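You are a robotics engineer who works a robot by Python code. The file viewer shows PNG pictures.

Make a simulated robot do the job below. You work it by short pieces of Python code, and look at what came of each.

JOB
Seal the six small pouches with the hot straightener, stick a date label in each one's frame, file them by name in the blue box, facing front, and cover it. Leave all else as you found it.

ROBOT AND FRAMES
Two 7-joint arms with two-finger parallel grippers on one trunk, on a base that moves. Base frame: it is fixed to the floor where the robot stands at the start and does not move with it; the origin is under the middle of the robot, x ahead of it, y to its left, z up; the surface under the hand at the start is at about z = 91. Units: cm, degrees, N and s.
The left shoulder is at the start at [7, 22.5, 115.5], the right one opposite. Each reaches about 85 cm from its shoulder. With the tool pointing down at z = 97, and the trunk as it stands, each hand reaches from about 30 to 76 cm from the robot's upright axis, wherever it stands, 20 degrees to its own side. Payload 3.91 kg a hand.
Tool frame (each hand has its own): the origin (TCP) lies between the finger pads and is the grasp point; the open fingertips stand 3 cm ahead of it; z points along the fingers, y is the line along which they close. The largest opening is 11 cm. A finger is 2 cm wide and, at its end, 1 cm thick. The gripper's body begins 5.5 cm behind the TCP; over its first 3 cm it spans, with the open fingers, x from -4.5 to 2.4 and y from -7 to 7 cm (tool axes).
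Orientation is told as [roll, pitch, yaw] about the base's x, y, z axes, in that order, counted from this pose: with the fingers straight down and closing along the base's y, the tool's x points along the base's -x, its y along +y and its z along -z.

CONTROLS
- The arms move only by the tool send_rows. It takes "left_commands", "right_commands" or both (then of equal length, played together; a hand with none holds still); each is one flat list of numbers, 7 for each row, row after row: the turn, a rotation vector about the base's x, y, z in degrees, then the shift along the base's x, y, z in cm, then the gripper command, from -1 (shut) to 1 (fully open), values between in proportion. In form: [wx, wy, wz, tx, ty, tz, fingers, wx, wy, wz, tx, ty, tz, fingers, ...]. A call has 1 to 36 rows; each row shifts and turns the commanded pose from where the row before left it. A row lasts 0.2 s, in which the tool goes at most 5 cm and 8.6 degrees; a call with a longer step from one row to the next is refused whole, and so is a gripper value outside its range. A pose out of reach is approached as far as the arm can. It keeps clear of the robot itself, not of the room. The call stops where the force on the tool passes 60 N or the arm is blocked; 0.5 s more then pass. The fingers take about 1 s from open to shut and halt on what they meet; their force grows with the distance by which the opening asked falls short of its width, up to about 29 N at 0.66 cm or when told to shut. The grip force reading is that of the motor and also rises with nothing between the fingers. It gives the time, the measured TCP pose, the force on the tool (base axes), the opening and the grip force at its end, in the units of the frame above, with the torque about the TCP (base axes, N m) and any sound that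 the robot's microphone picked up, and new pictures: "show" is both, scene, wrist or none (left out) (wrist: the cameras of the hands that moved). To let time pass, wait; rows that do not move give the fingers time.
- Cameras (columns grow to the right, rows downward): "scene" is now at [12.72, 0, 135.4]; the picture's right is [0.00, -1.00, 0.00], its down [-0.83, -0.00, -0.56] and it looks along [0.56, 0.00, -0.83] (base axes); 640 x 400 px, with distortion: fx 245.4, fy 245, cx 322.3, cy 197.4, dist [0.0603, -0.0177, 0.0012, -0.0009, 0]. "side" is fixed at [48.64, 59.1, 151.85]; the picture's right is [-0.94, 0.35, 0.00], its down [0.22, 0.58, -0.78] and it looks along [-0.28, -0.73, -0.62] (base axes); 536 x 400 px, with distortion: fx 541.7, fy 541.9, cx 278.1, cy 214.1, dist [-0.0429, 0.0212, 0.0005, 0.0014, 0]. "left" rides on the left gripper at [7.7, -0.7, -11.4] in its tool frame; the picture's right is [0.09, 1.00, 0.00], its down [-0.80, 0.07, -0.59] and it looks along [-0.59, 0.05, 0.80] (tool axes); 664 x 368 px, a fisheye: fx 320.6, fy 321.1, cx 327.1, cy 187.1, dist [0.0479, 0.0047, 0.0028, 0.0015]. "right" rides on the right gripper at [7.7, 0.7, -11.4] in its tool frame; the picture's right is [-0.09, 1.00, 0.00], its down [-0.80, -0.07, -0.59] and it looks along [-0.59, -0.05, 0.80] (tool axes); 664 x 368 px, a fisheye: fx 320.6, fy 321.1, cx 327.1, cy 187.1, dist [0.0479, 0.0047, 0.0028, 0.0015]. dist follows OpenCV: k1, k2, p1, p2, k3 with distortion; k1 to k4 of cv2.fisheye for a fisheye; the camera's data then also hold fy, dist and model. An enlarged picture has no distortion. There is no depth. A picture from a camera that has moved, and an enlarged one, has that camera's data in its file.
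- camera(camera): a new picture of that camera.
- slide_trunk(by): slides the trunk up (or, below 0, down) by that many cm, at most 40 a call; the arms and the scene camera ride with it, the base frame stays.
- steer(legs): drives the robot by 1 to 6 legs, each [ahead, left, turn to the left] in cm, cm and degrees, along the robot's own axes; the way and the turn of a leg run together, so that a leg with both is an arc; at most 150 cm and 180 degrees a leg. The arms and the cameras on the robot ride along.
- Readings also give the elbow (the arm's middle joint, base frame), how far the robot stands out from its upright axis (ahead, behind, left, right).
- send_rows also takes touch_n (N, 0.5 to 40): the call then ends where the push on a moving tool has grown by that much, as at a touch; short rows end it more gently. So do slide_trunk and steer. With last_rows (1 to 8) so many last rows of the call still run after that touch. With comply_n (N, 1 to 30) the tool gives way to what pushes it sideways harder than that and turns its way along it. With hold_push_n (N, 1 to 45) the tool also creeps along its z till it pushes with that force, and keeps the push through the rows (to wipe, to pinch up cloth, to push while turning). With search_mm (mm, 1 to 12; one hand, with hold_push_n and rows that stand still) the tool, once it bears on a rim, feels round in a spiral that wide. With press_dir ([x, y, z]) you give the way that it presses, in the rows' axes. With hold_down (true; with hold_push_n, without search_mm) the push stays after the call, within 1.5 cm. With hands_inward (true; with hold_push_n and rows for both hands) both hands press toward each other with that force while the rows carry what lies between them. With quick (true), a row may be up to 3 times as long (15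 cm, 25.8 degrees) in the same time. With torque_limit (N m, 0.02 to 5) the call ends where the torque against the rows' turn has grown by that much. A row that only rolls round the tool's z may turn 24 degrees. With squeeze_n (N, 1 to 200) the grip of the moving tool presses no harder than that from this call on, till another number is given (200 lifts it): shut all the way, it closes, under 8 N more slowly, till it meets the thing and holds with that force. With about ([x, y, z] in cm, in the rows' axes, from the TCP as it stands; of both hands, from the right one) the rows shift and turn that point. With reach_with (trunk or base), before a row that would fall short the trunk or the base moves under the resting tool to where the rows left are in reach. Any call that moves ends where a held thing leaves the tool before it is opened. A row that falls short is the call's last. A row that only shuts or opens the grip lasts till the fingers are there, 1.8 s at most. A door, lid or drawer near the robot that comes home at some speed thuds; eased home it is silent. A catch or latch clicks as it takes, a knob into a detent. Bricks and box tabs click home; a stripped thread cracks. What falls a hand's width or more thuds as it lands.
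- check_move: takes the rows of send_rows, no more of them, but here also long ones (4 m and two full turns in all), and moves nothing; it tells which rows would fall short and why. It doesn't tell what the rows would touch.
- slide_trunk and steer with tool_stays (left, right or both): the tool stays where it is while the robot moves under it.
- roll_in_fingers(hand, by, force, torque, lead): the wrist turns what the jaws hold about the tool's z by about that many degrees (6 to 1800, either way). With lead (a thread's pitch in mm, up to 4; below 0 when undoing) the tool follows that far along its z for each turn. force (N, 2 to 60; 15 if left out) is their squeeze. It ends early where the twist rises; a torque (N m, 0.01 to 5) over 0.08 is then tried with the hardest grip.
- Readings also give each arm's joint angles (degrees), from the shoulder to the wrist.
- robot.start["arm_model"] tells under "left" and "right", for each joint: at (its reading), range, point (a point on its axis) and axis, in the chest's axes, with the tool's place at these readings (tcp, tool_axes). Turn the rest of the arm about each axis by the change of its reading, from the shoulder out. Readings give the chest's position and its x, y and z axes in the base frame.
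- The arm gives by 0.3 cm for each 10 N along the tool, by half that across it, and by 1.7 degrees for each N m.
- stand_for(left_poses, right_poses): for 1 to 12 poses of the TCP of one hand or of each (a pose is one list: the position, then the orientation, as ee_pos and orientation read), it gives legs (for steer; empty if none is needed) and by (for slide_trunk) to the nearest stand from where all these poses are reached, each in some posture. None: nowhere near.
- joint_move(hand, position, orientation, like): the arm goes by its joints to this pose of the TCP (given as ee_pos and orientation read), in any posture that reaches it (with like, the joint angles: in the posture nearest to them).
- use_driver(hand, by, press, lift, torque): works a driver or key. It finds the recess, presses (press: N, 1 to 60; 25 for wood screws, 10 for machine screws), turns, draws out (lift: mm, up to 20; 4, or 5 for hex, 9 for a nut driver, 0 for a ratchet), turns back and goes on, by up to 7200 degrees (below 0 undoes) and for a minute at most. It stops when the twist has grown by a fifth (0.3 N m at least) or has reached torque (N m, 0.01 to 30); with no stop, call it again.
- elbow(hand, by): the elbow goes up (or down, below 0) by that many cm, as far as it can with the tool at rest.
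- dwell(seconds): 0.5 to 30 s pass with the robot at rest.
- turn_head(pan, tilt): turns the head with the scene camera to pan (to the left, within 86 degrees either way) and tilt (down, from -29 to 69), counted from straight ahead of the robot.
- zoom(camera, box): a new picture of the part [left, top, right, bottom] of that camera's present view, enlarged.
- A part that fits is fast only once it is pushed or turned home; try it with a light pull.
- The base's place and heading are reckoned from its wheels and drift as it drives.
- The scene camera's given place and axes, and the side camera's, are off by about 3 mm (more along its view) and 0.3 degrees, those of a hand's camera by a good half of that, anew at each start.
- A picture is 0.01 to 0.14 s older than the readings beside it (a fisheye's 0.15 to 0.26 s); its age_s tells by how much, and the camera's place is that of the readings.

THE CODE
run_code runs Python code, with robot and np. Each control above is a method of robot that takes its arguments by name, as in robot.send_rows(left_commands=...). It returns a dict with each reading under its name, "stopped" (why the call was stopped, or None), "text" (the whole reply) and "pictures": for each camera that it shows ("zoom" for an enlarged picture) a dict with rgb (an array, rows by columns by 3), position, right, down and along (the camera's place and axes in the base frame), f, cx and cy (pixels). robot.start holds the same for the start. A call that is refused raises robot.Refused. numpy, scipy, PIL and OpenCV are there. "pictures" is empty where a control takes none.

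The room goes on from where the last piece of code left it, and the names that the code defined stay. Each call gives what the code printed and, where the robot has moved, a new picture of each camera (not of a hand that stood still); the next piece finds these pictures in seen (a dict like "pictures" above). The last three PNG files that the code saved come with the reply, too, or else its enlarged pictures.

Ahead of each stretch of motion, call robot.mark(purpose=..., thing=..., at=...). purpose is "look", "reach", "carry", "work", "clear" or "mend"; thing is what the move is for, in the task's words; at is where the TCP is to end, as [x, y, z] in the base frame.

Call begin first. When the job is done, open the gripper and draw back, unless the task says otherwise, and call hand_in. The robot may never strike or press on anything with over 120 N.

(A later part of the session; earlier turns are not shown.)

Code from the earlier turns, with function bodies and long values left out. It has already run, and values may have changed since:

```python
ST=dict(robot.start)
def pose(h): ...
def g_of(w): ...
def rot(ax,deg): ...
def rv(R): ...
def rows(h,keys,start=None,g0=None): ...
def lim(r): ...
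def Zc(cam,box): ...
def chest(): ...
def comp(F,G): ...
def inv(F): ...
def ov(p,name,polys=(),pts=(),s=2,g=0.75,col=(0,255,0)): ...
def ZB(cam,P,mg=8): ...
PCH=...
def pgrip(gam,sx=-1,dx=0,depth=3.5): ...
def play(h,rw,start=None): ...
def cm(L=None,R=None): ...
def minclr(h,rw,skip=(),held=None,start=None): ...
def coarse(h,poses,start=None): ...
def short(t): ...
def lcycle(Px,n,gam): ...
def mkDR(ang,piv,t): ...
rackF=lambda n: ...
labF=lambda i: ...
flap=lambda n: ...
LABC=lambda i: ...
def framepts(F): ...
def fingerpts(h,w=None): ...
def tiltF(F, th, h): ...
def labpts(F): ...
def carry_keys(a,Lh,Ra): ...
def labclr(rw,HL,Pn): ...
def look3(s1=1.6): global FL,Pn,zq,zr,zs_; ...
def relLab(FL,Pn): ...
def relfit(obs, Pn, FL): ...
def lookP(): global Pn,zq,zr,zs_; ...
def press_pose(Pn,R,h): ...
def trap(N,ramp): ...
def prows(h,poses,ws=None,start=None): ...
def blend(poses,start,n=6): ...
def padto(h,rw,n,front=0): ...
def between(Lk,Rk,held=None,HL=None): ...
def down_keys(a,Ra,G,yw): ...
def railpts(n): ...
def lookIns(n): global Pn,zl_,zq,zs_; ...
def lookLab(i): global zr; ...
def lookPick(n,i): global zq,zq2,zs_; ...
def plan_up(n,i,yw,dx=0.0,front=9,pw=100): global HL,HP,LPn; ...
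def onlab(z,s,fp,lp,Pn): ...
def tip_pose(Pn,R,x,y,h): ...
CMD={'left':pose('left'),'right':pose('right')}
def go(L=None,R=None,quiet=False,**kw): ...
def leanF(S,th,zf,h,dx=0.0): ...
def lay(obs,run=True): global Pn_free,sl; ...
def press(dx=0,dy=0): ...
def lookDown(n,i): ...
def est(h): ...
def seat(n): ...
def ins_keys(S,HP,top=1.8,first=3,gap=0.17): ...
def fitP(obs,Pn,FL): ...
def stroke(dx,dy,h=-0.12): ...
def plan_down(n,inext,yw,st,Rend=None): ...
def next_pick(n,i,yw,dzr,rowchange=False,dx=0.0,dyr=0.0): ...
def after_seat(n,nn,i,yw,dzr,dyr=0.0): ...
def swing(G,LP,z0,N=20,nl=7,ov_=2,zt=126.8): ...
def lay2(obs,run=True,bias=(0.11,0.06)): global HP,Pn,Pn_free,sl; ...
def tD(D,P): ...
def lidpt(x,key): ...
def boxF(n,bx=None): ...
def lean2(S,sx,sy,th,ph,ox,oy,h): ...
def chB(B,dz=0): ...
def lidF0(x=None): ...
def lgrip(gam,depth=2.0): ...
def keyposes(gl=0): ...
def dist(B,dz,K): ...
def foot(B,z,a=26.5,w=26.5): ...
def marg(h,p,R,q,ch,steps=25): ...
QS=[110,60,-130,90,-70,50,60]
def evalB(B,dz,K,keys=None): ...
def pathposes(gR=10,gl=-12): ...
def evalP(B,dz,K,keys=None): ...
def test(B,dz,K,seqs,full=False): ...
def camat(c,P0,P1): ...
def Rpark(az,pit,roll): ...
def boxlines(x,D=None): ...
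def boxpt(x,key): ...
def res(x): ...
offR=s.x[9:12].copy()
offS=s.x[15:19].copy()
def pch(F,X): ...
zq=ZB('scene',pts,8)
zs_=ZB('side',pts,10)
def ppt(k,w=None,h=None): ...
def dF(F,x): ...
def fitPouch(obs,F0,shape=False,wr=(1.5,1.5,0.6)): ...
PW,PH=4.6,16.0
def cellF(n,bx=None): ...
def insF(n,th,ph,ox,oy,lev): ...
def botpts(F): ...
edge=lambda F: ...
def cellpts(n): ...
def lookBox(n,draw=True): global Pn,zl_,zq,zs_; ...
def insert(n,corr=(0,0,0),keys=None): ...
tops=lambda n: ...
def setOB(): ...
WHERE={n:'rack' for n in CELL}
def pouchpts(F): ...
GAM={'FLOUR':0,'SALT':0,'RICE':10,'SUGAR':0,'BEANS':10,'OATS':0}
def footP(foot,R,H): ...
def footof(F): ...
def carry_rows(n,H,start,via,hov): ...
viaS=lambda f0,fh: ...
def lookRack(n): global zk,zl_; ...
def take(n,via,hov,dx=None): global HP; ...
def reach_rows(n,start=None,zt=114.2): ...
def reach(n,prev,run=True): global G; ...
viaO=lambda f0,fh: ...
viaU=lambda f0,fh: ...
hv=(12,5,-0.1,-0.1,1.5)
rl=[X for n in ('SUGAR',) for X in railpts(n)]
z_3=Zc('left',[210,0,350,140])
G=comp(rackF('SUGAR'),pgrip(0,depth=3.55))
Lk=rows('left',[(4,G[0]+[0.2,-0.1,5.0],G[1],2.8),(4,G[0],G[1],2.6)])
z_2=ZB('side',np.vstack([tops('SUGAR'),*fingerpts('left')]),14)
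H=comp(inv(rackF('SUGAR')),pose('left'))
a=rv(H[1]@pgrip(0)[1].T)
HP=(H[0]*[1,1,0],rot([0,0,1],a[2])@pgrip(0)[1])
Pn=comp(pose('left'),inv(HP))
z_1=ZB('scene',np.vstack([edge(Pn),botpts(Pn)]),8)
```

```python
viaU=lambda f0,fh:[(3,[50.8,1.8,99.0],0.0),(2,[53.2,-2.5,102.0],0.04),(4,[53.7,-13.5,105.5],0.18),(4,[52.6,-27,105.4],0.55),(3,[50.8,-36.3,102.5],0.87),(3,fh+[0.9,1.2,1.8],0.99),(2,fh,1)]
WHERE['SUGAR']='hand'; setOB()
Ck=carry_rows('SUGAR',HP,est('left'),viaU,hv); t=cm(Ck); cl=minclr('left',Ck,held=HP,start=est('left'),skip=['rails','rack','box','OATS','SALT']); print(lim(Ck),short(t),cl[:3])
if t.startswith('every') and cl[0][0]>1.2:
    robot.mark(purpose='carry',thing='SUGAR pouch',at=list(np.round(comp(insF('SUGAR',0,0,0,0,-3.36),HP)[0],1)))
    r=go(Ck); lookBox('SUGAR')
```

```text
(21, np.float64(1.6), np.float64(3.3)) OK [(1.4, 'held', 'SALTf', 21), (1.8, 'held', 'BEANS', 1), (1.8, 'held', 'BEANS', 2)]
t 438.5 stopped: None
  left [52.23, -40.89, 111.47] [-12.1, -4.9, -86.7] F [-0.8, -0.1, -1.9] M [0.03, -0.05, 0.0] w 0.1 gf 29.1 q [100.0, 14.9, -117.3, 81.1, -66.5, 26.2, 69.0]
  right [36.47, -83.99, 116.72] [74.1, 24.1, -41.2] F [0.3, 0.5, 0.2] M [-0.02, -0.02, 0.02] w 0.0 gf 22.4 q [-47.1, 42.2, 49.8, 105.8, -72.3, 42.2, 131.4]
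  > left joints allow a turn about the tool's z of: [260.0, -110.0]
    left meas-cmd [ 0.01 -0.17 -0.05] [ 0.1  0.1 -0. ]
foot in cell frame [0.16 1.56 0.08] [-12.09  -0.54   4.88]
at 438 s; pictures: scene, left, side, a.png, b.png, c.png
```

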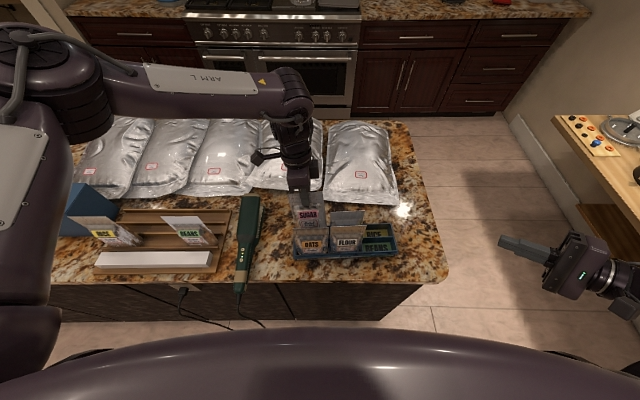

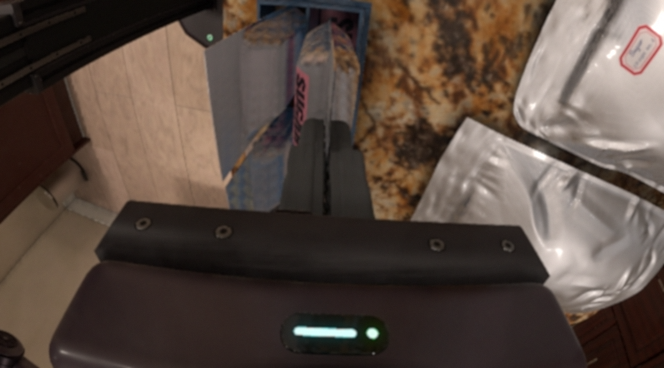

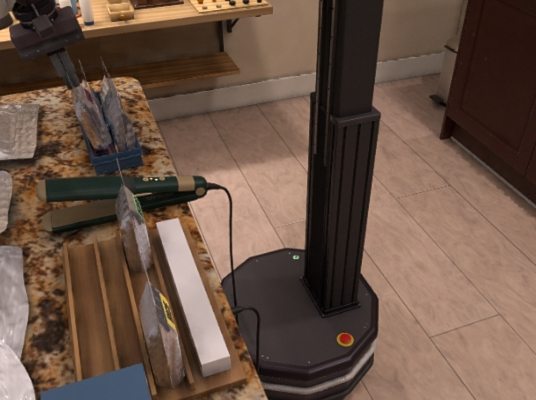

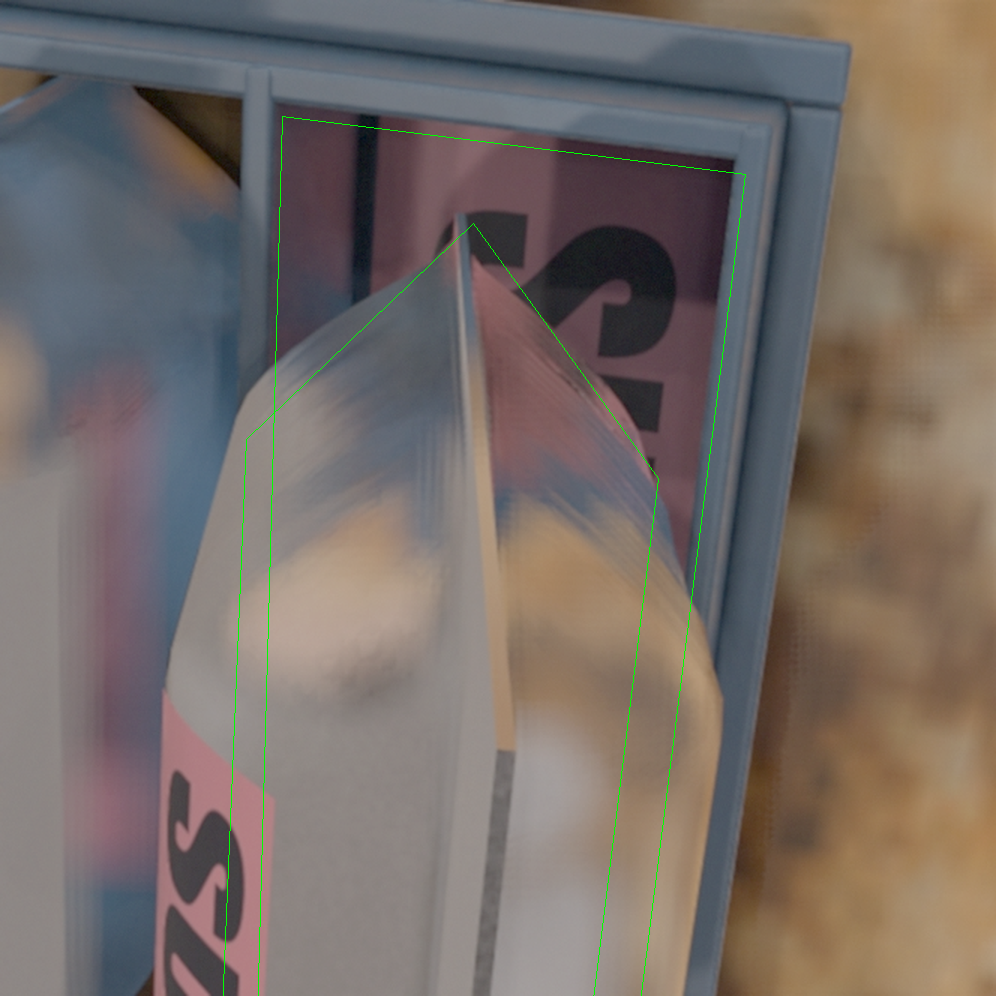

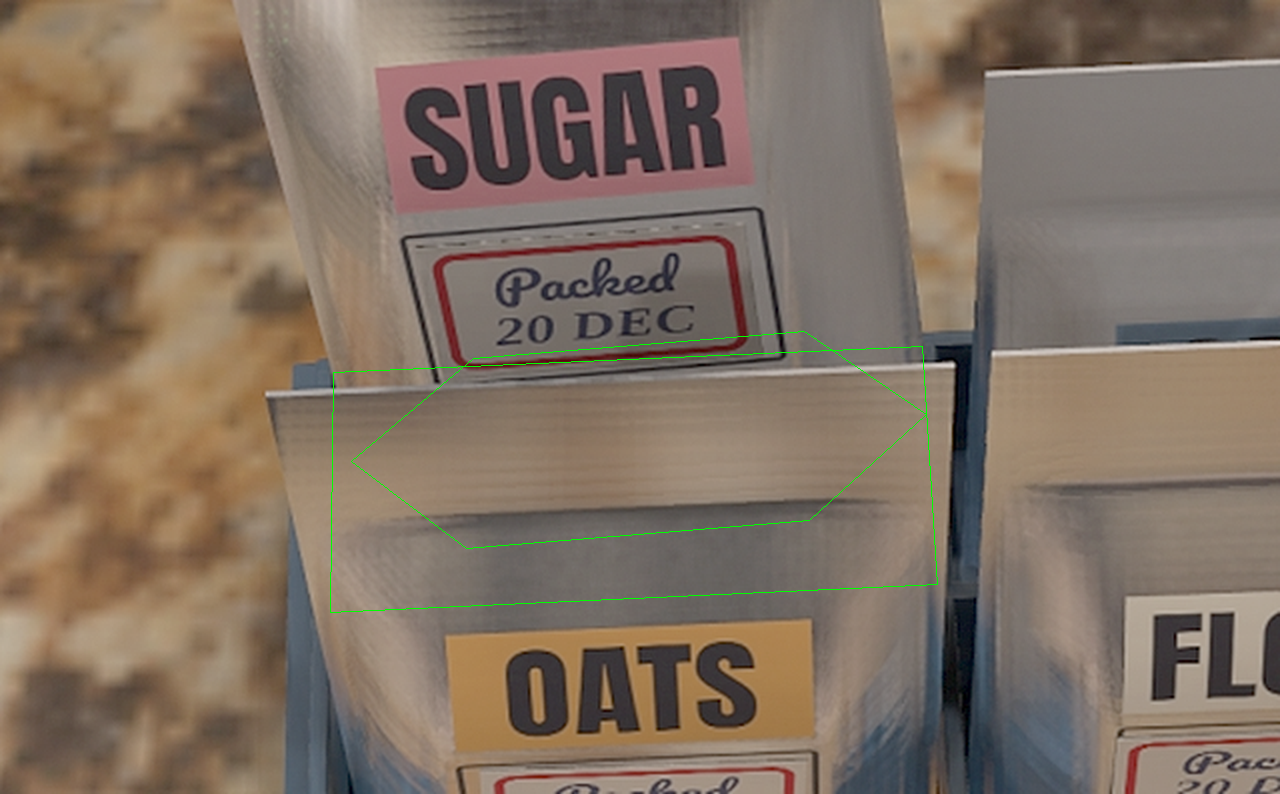

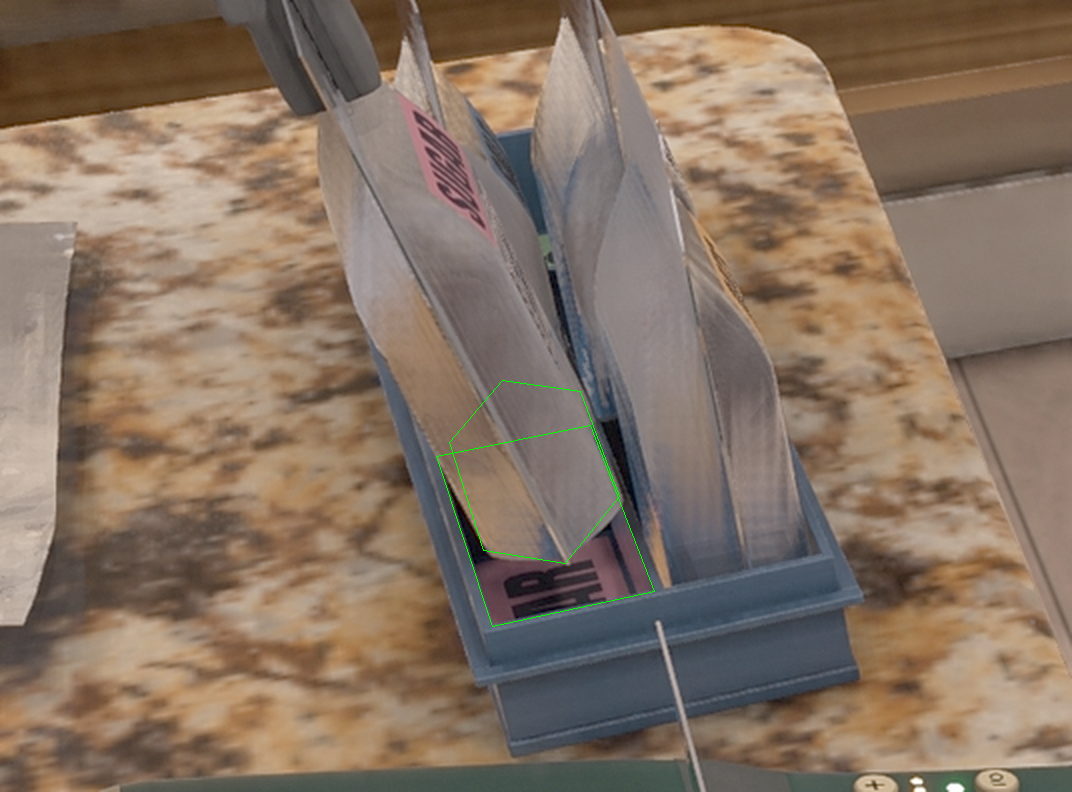

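```python
INS=[(2,(12,5,-0.15,-0.18,0.25)),(2,(11.5,5,0.1,0.08,0.1)),(2,(6,2.5,0.04,0.05,-0.8)),(3,(0,0,0,0,-2.4)),(2,(0,0,0,0,-3.65))]
r=insert('SUGAR'); lookBox('SUGAR')
```

```text
t 440.5 stopped: stopped in row 6 (left hand): the force on the tool changed by as much as was asked; the commanded pose now lies on the row's line, as far along as the tool got
  left [51.9, -41.16, 109.88] [-9.8, -4.2, -86.6] F [-0.2, 0.3, -1.0] M [-0.03, 0.01, 0.04] w 0.1 gf 29.1 q [98.4, 15.1, -117.3, 82.8, -65.0, 21.7, 71.1]
  right [36.5, -83.98, 116.72] [74.1, 24.1, -41.2] F [0.3, -1.2, -0.6] M [0.02, -0.03, 0.01] w 0.0 gf 23.0 q [-47.1, 42.3, 49.8, 105.8, -72.3, 42.1, 131.4]
  > left joints allow a turn about the tool's z of: [260.0, -110.0]
  > stopped in row 6 (left hand): the force on the tool changed by as much as was asked; the commanded pose now lies on the row's line, as far along as the tool got
foot in cell frame [ 0.24 -0.16 -0.19] [-9.79 -0.28  4.2 ]
foot in cell frame [ 0.24 -0.16 -0.19] [-9.79 -0.28  4.2 ]
at 440 s; pictures: scene, left, side, a.png, b.png, c.png
```

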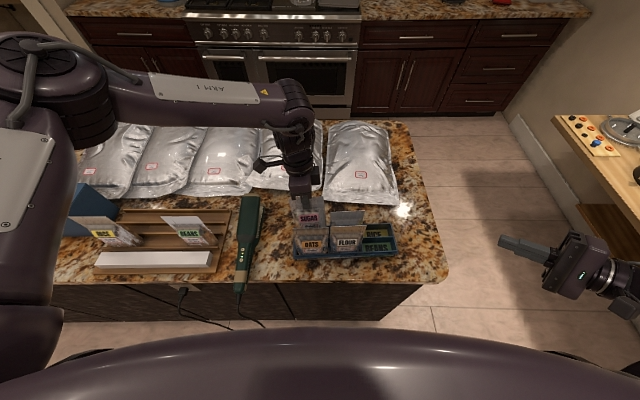

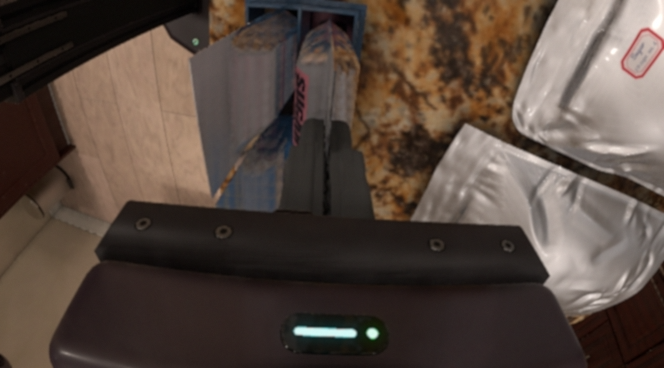

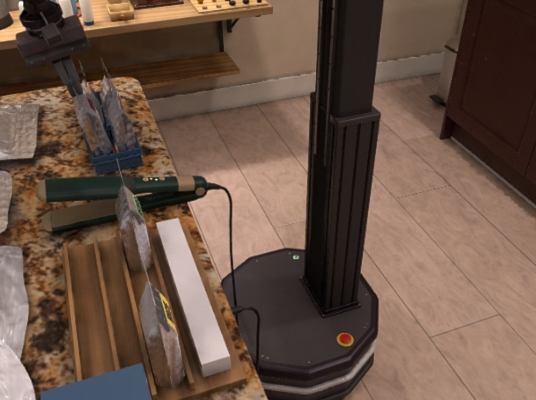

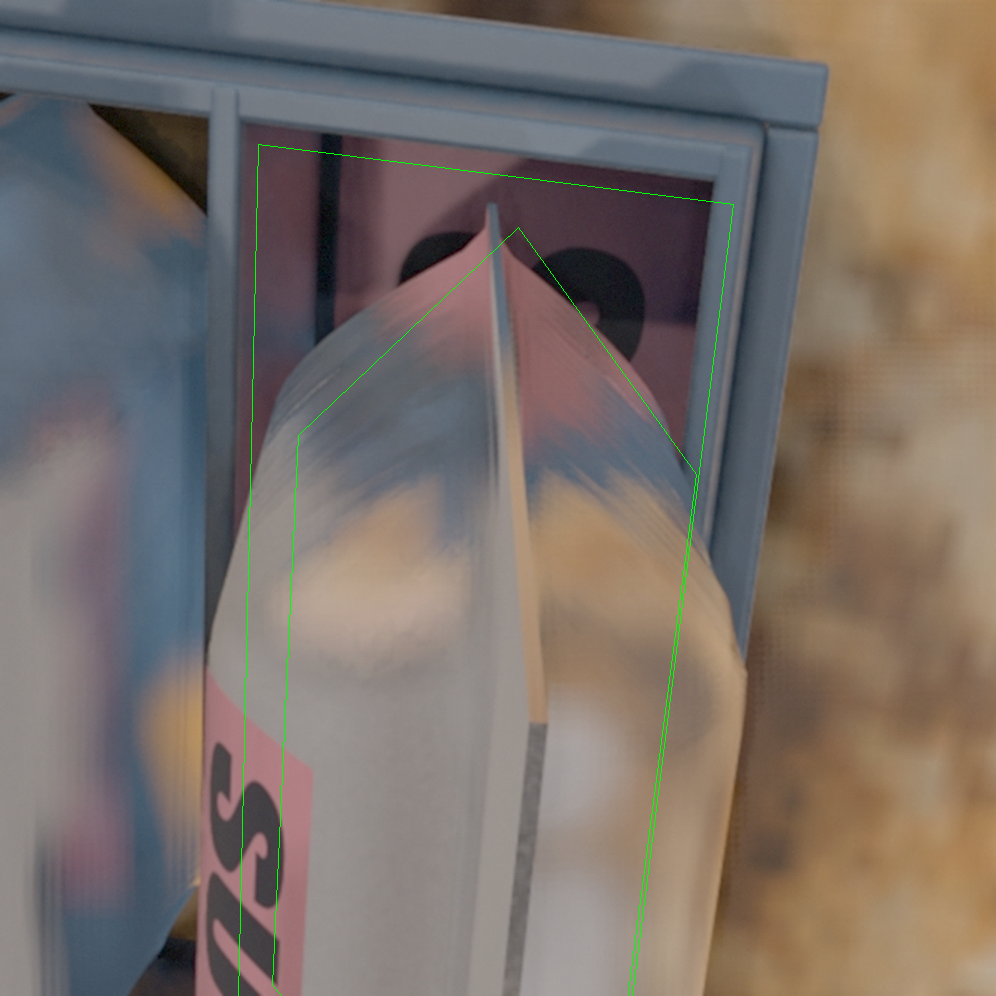

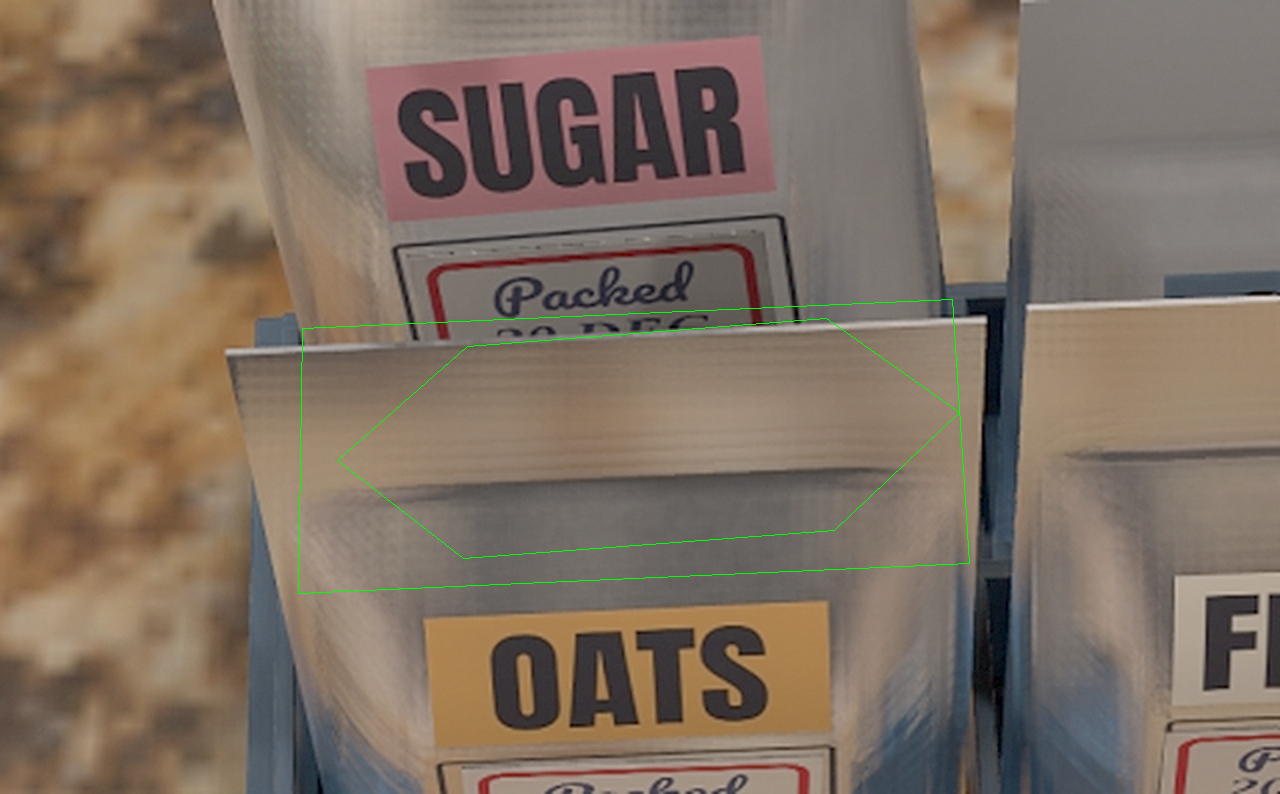

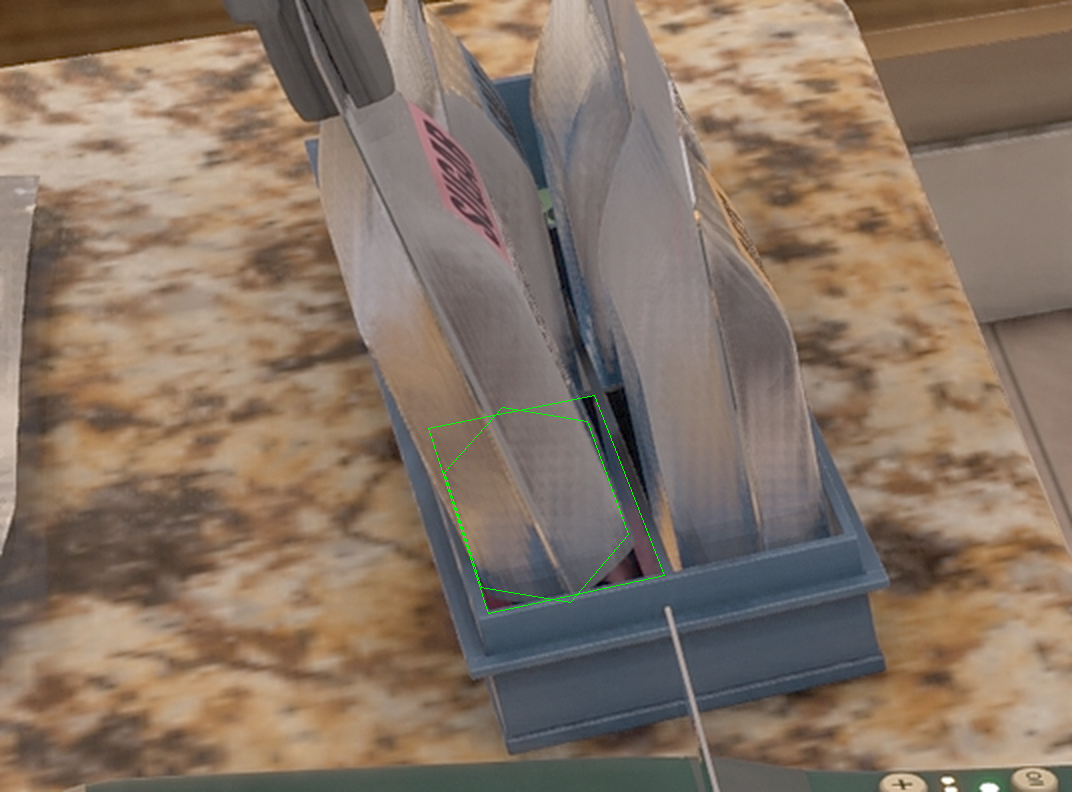

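```python
robot.mark(purpose='carry',thing='SUGAR pouch',at=list(np.round(comp(insF('SUGAR',0,0,0,0,-3.36),HP)[0],1)))
r=insert('SUGAR',keys=[(2,(9.8,4.4,0.05,0.2,0.0)),(2,(6,2.8,-0.03,0.2,-0.8)),(3,(0,0,-0.03,0.1,-2.4)),(2,(0,0,0,0.05,-3.65))]); lookBox('SUGAR')
```

```text
t 443.6 stopped: stopped in row 9 (left hand): the force on the tool changed by as much as was asked; the commanded pose now lies on the row's line, as far along as the tool got
  left [49.12, -41.95, 107.14] [0.3, 0.4, -86.7] F [1.0, -0.3, -0.8] M [-0.04, -0.01, -0.02] w 0.1 gf 29.1 q [96.9, 14.0, -118.0, 93.0, -63.6, 4.7, 81.5]
  right [36.51, -84.0, 116.72] [74.1, 24.1, -41.2] F [-0.2, -0.3, -0.4] M [-0.01, 0.0, 0.0] w 0.0 gf 22.7 q [-47.0, 42.3, 49.8, 105.7, -72.3, 42.1, 131.4]
  > left joints allow a turn about the tool's z of: [270.0, -100.0]
  > stopped in row 9 (left hand): the force on the tool changed by as much as was asked; the commanded pose now lies on the row's line, as far along as the tool got
foot in cell frame [-0.36 -3.17 -0.08] [ 0.3  -0.02 -0.4 ]
foot in cell frame [-0.36 -3.17 -0.08] [ 0.3  -0.02 -0.4 ]
at 444 s; pictures: scene, left, side, a.png, b.png, c.png
```

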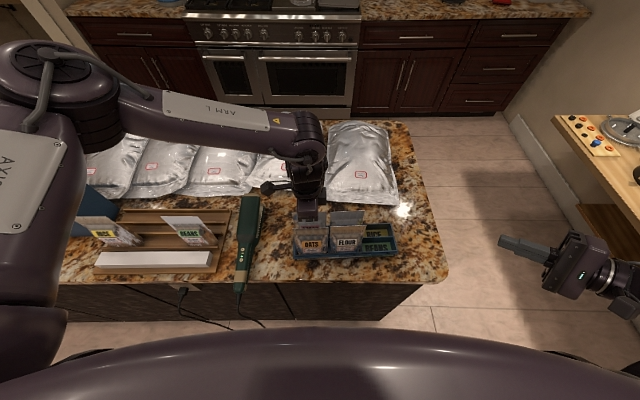

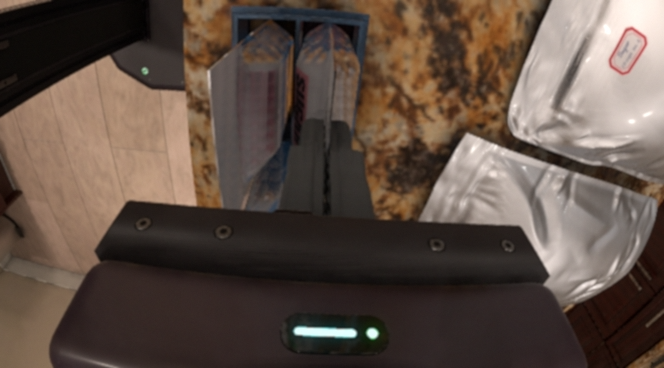

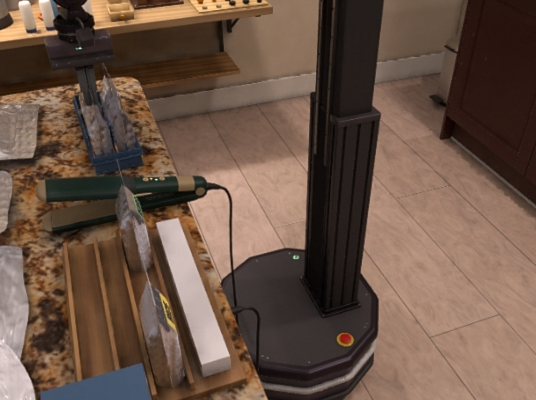

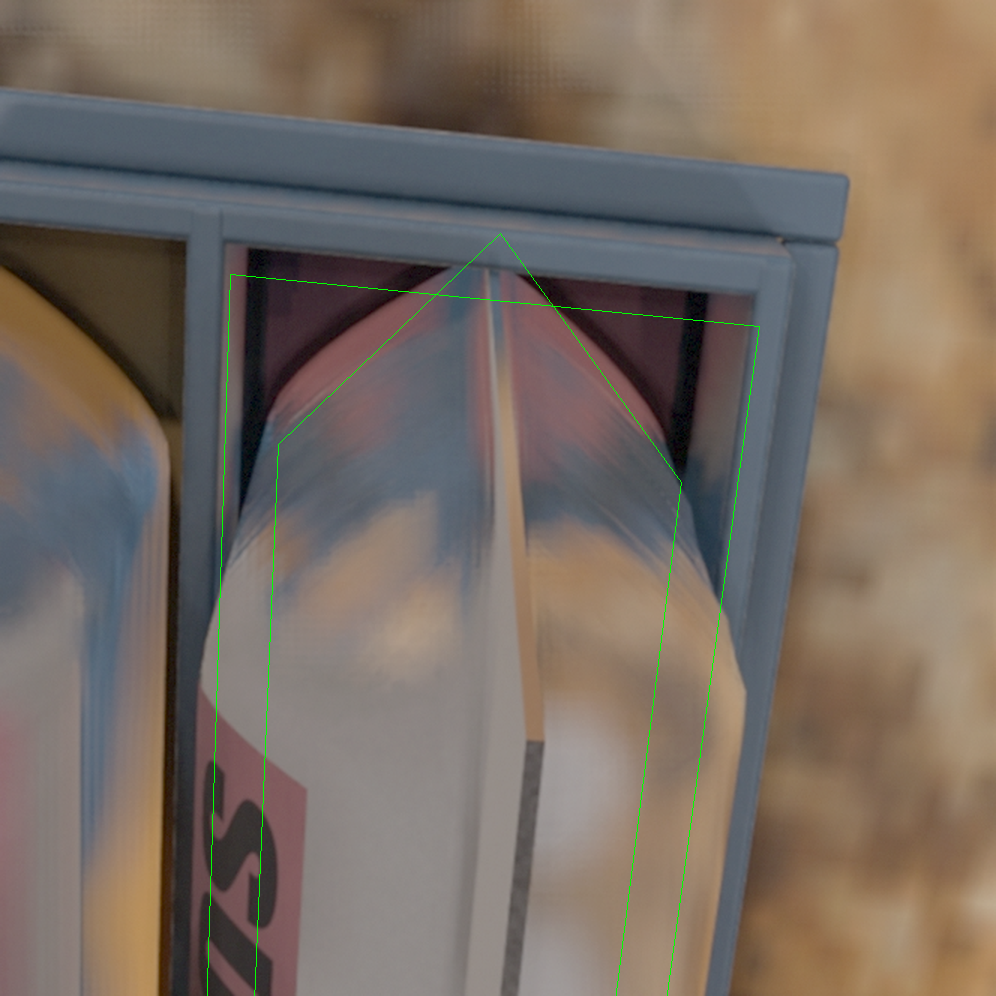

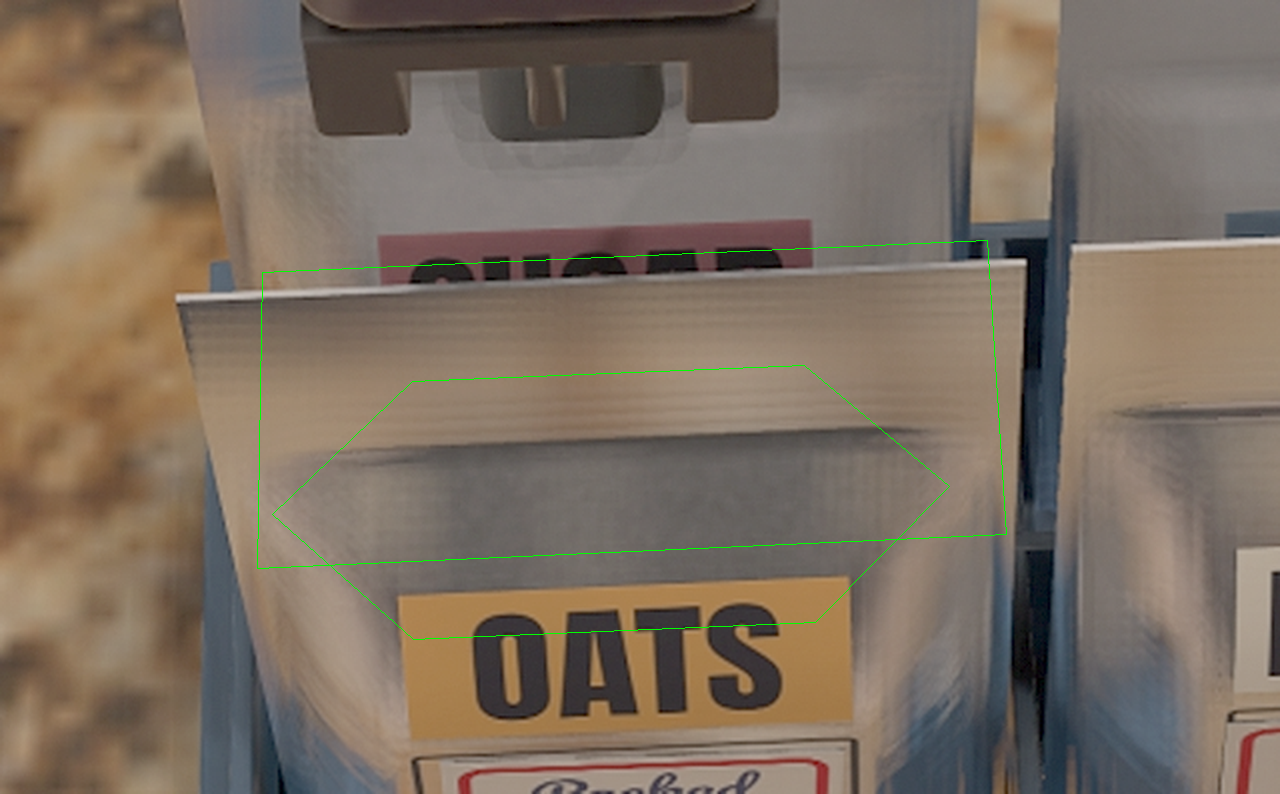

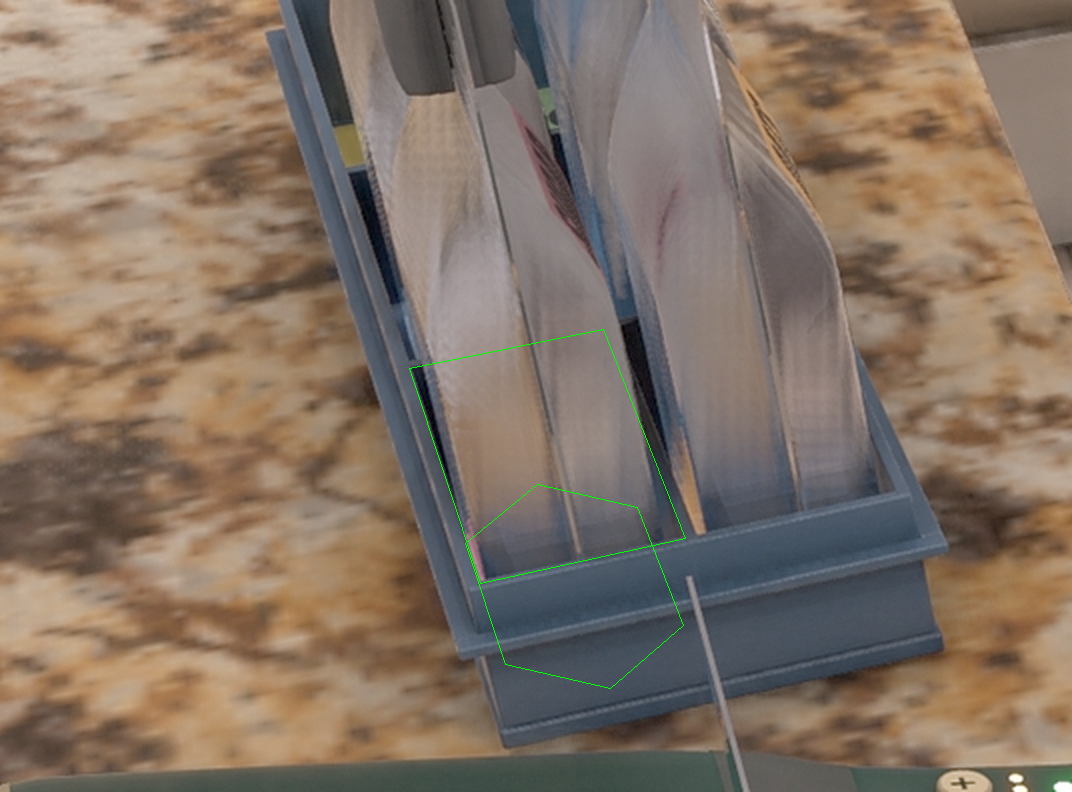

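```python
WHERE['SUGAR']='box'; setOB()
viaR=lambda f0,fh:[(4,f0+[0,0,3.9],0),(3,[51.0,10.5,98.2],0.0),(3,[53.4,1.5,100.8],0.0),(4,[54.0,-13.5,105.4],0.0),(4,[55.3,-28,105.3],0.05),(4,[56.3,-44,103.5],0.2),(4,[55.9,-58.5,101.0],0.5),(3,[53.4,-63.6,99.0],0.8),(3,fh+[0.4,-0.7,0.9],0.98),(2,fh,1)]
hvR=(12,5,-0.3,-0.1,1.5)
for g_ in (0,10,18):
    GAM['RICE']=g_; Lk,G=reach_rows('RICE'); H=pgrip(g_)
    WHERE['RICE']='hand'; setOB(); Ck=carry_rows('RICE',H,G,viaR,hvR)
    cl=minclr('left',Ck,held=H,start=G,skip=['rails','rack','counter']); WHERE['RICE']='rack'; setOB()
    ps=play('left',Lk)[3::4]+[G]+play('left',Ck,G)[2::3]+[comp(insF('RICE',*a),H) for a in ((12,5,0,0,0.2),(6,2.5,0,0,-0.8),(0,0,0,0,-3.6))]
    print(g_,lim(Lk),lim(Ck),short(cm(coarse('left',ps))),[marg('left',*P,QS,chest())[:2] for P in (G,(G[0]+[0,0,4],G[1]),*ps[-7:])])
print([x for x in sorted(cl,key=lambda x:x[3])])
```

```text
0 (24, np.float64(0.3), np.float64(4.5)) (34, np.float64(1.4), np.float64(4.2)) left: row 16, 17, 18, 19, 20, 21 (row 16: the arm would meet the robot's body; short by 2.3 cm and 1.0 degrees [(18, 5), (13, 5), (15, 2), (-2, 2), (-6, 2), (-3, 2), (-2, 2), (0, 2), (-1, 2)]
10 (24, np.float64(1.0), np.float64(4.5)) (34, np.float64(1.4), np.float64(4.2)) OK [(17, 3), (12, 5), (25, 2), (10, 5), (6, 2), (8, 2), (8, 2), (11, 2), (12, 2)]
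18 (24, np.float64(1.8), np.float64(4.5)) (34, np.float64(1.4), np.float64(4.2)) OK [(15, 3), (10, 5), (32, 5), (18, 5), (14, 2), (16, 5), (16, 2), (19, 2), (20, 2)]
[(2.1, 'held', 'bar', 1), (2.1, 'held', 'bar', 2), (2.1, 'held', 'bar', 3), (2.4, 'held', 'bar', 4), (3.4, 'held', 'bar', 5), (5.1, 'held', 'bar', 6), (6.6, 'held', 'bar', 7), (7.9, 'held', 'bar', 8), (6.1, 'held', 'BEANS', 9), (3.8, 'held', 'BEANS', 10), (2.5, 'held', 'BEANS', 11), (2.6, 'held', 'BEANS', 12), (2.8, 'held', 'BEANS', 13), (3.1, 'held', 'BEANS', 14), (3.6, 'held', 'BEANS', 15), (4.2, 'held', 'str3', 16), (4.1, 'held', 'str3', 17), (4.1, 'held', 'str3', 18), (4.1, 'held', 'SUGAR', 19), (3.0, 'held', 'SUGAR', 20), (3.1, 'held', 'SUGAR', 21), (2.9, 'held', 'SALT', 22), (2.7, 'held', 'SALT', 23), (2.5, 'held', 'SALT', 24), (2.3, 'held', 'SALT', 25), (2.0, 'held', 'SALT', 26), (1.9, 'held', 'SALT', 27), (2.6, 'held', 'SALT', 28), (2.6, 'held', 'SALT', 29), (2.1, 'held', 'SALT', 30), (1.7, 'held', 'SALT', 31), (1.3, 'held', 'SALT', 32), (0.9, 'held', 'SALT', 33), (0.6, 'held', 'SALT', 34)]
at 444 s; pictures: scene, side
```

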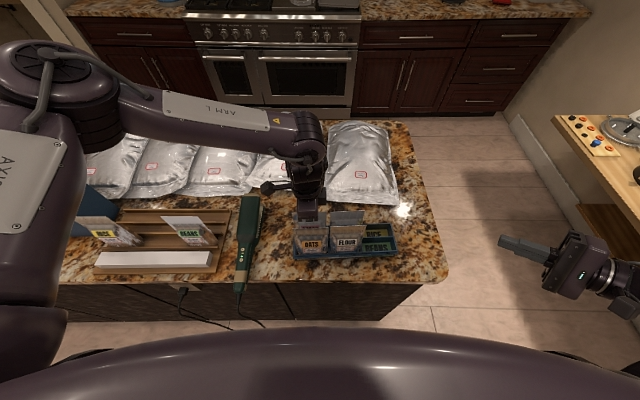

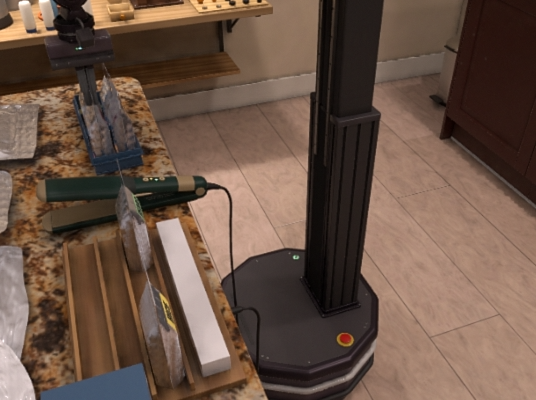

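```python
GAM['RICE']=14; GAM['BEANS']=14
Lk=reach('RICE','SUGAR')
```

```text
(24, np.float64(1.4), np.float64(4.5)) OK [(0.9, 'fing', 'OATS', 1), (1.8, 'fing', 'OATSf', 2)]
t 449.5 stopped: None
  left [47.22, 13.78, 107.93] [0.1, -14.1, -89.8] F [0.4, 0.4, 0.4] M [-0.05, -0.02, -0.01] w 2.55 gf 0.0 q [93.3, 64.9, -125.6, 46.9, -69.8, 36.3, -15.7]
  right [36.5, -83.87, 116.85] [73.9, 23.9, -41.2] F [0.5, -0.2, 0.1] M [0.0, -0.03, 0.0] w 0.0 gf 22.5 q [-46.9, 42.4, 49.6, 105.4, -72.3, 42.2, 131.3]
  > left joints allow a turn about the tool's z of: [160.0, -200.0]
    left meas-cmd [-0.05  0.2   0.03] [-0.1 -0.1  0.1]
[-0.05  0.2   0.03]
at 450 s; pictures: scene, left, side, a.png, b.png, c.png
```

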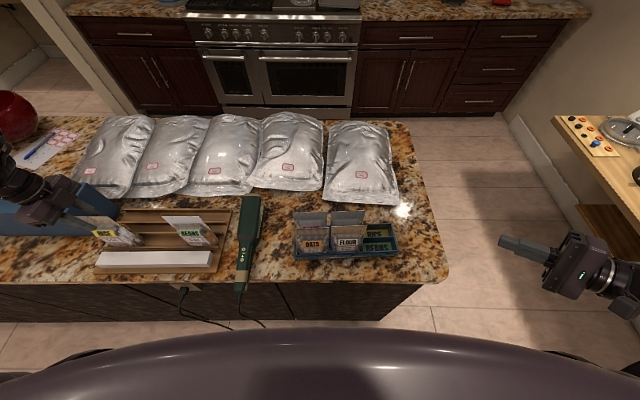

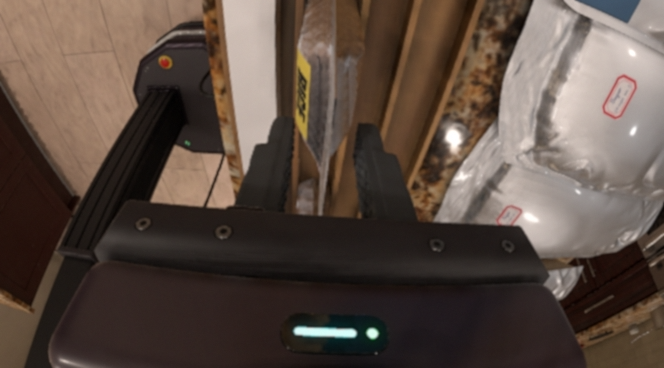

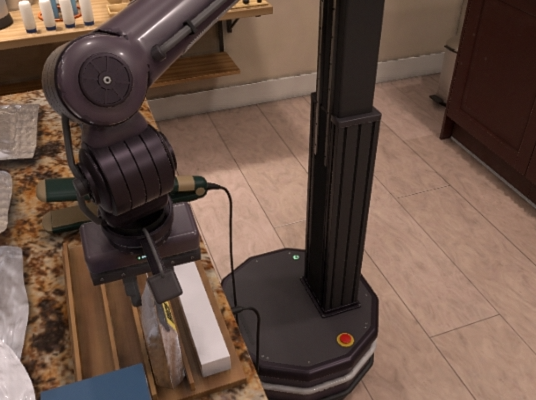

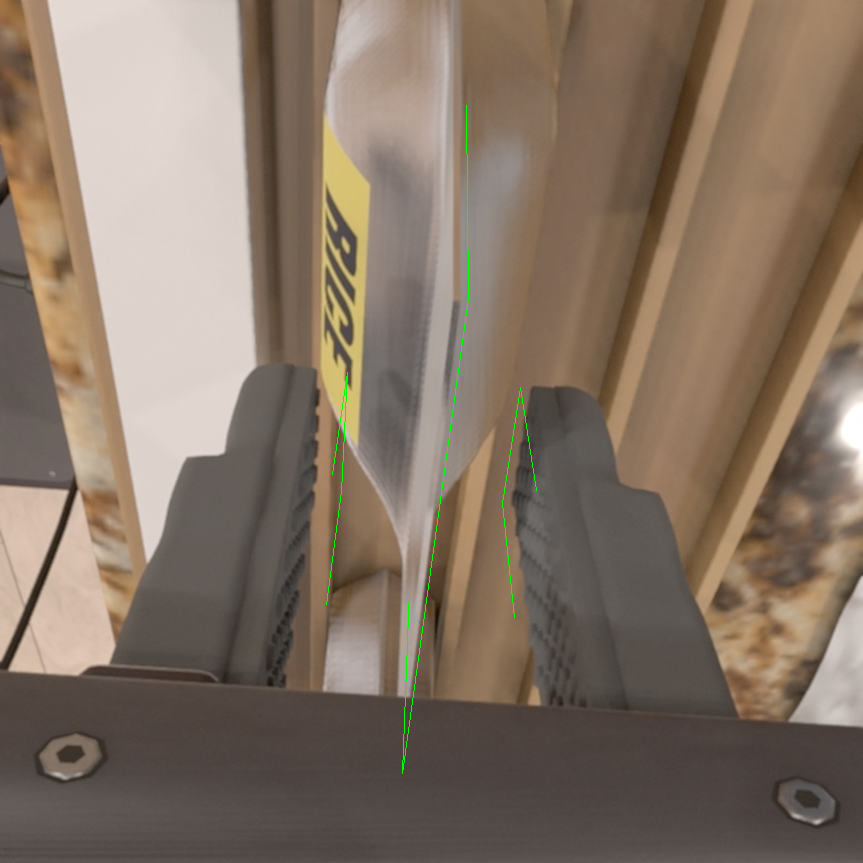

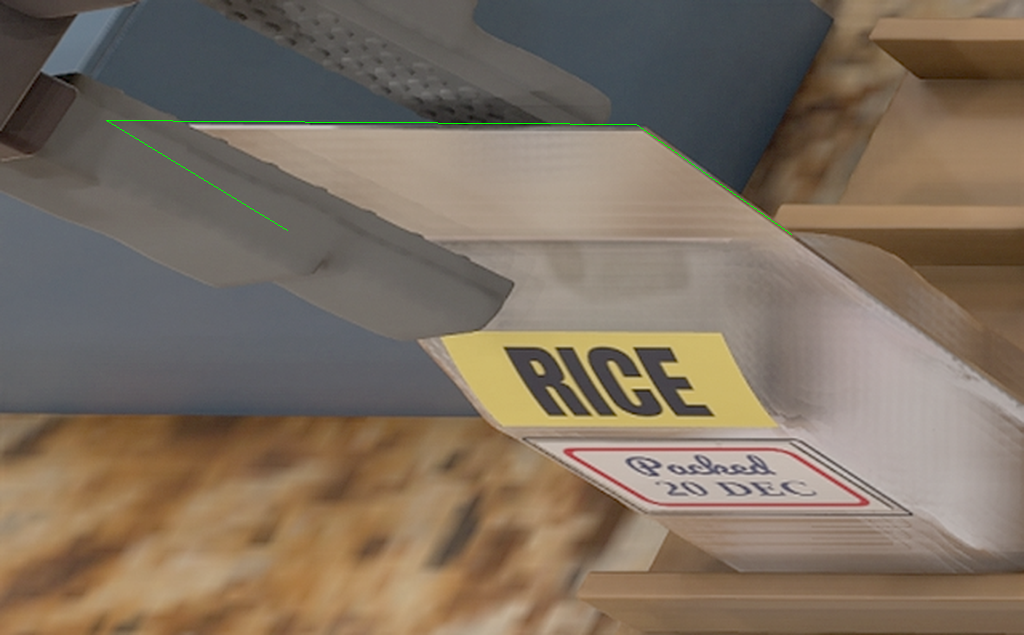

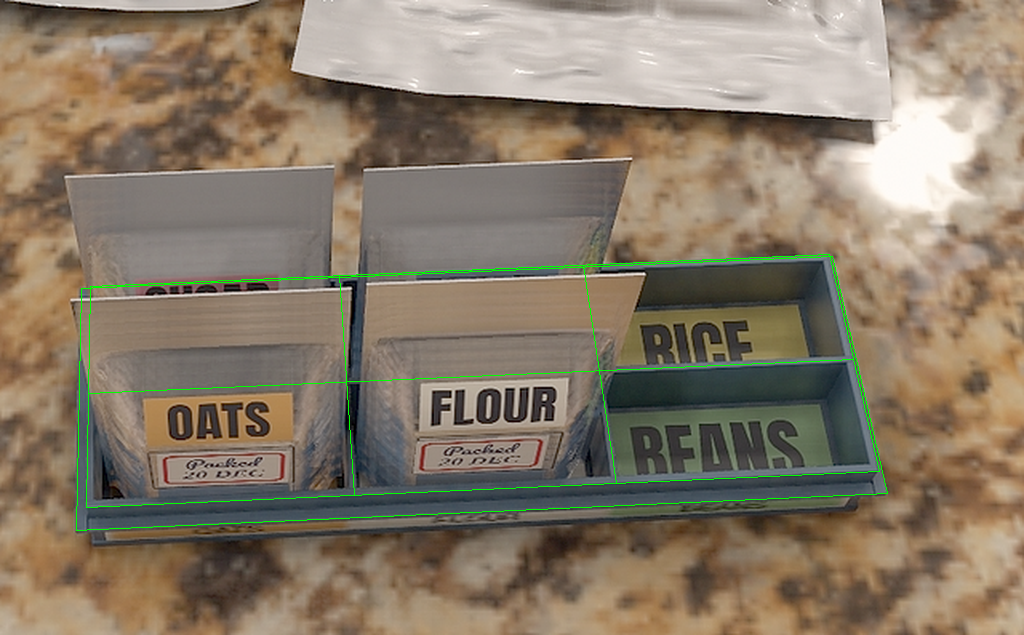

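```python
def lookBoxR(n):
    global zr_,zq,zs_,Pn
    Pn=comp(pose('left'),inv(HP)); cp=cellpts(n); pl=[botpts(Pn),cp,edge(Pn)]
    zr_=ZB('right',np.vstack([cp,botpts(Pn)]),14); ov(zr_,'a.png',polys=[X+offR for X in pl],s=1.5,g=0.55)
    zq=ZB('scene',np.vstack([cp,framepts(Pn)]),10); ov(zq,'b.png',polys=pl,s=2,g=0.6)
    X=comp(inv(cellF(n)),Pn); print('foot in cell frame',X[0]+X[1]@[0,-PH,0],rv(X[1]))
def take2(n,via,hov,dx=0):
    global HP
    G=comp(rackF(n),pgrip(GAM[n]))
    robot.mark(purpose='reach',thing=n+' pouch',at=list(np.round(G[0],1)))
    r=go(np.array([[0,0,0,dx,0,0,g_of(1.6)],[0,0,0,0,0,0,-1.]]) if dx else np.array([[0,0,0,0,0,0,-1.]]))
    H=comp(inv(rackF(n)),pose('left')); a=rv(H[1]@pgrip(GAM[n])[1].T)
    HP=(H[0]*[1,1,0],rot([0,0,1],a[2])@pgrip(GAM[n])[1]); print('HP',HP[0],a)
    WHERE[n]='hand'; setOB()
    robot.mark(purpose='carry',thing=n+' pouch',at=list(np.round(comp(insF(n,0,0,0,0,-3.36),HP)[0],1)))
    r=go(np.array([[0,0,0,0,0,d,-1.] for d in (0.4,0.9,1.1,1.0)]),None,touch_n=12)
    if r['stopped'] or ST['left_gripper_force']<26: return
    Ck=carry_rows(n,HP,est('left'),via,hov); t=cm(Ck); cl=minclr('left',Ck,held=HP,start=est('left'),skip=['rails','rack','box']); print(lim(Ck),short(t),cl[:3])
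    if not t.startswith('every'): return
    r=go(Ck); lookBoxR(n)
viaR=lambda f0,fh:[(3,[50.6,10.8,98.4],0.0),(3,[53.4,1.5,100.8],0.0),(4,[54.0,-13.5,105.4],0.0),(4,[55.3,-28,105.3],0.05),(4,[56.3,-44,103.5],0.2),(4,[55.9,-58.5,101.0],0.5),(3,[53.4,-63.6,99.0],0.8),(3,fh+[0.4,-0.7,0.9],0.98),(2,fh,1)]
take2('RICE',viaR,hvR)
```

```text
t 450.2 stopped: None
  left [47.18, 13.8, 107.9] [0.5, -14.0, -89.8] F [0.3, -0.4, -0.2] M [0.02, 0.08, 0.0] w 0.1 gf 29.1 q [93.4, 65.5, -125.3, 47.5, -69.5, 35.9, -15.6]
  right [36.49, -83.86, 116.87] [73.9, 23.9, -41.2] F [0.1, 0.0, -0.5] M [0.0, -0.01, 0.0] w 0.0 gf 22.3 q [-46.9, 42.4, 49.6, 105.4, -72.3, 42.2, 131.3]
  > left joints allow a turn about the tool's z of: [160.0, -200.0]
    left meas-cmd [-0.09  0.22 -0.  ] [ 0.  -0.5  0.2]
HP [-0.57 -0.35  0.  ] [ 0.49  0.22 -0.  ]
t 452.6 stopped: None
  left [47.31, 13.63, 111.37] [0.5, -14.0, -89.8] F [-0.3, -0.6, -1.4] M [-0.01, 0.0, -0.02] w 0.1 gf 28.9 q [99.4, 66.9, -125.2, 49.0, -75.6, 33.5, -17.8]
  right [36.51, -83.83, 116.88] [73.9, 23.9, -41.2] F [-0.2, 0.6, 0.0] M [0.01, 0.01, 0.0] w 0.0 gf 22.2 q [-46.9, 42.4, 49.6, 105.4, -72.4, 42.2, 131.3]
  > left joints allow a turn about the tool's z of: [160.0, -190.0]
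    left meas-cmd [0.04 0.05 0.07] [ 0.  -0.5  0.2]
(30, np.float64(1.4), np.float64(4.2)) OK [(0.6, 'held', 'SALT', 30), (0.9, 'held', 'SALT', 29), (1.3, 'held', 'SALT', 28)]
t 459.6 stopped: None
  left [47.27, -62.73, 111.59] [12.4, -8.8, -89.8] F [-0.7, 0.1, -1.7] M [0.02, 0.01, 0.04] w 0.1 gf 29.0 q [93.6, -11.3, -106.5, 79.2, -65.0, -5.9, 91.8]
  right [36.55, -83.95, 116.81] [74.0, 24.1, -41.2] F [0.0, -0.4, -0.3] M [0.0, -0.01, 0.01] w 0.0 gf 22.8 q [-46.9, 42.2, 49.2, 105.6, -72.1, 41.9, 131.1]
  > left joints allow a turn about the tool's z of: [100.0, -90.0]
    left meas-cmd [-0.09  0.16 -0.05] [-0.1 -0.6 -0.1]
foot in cell frame [-0.2   1.43 -0.28] [12.3  -0.66 -4.85]
at 460 s; pictures: scene, left, side, a.png, b.png
```

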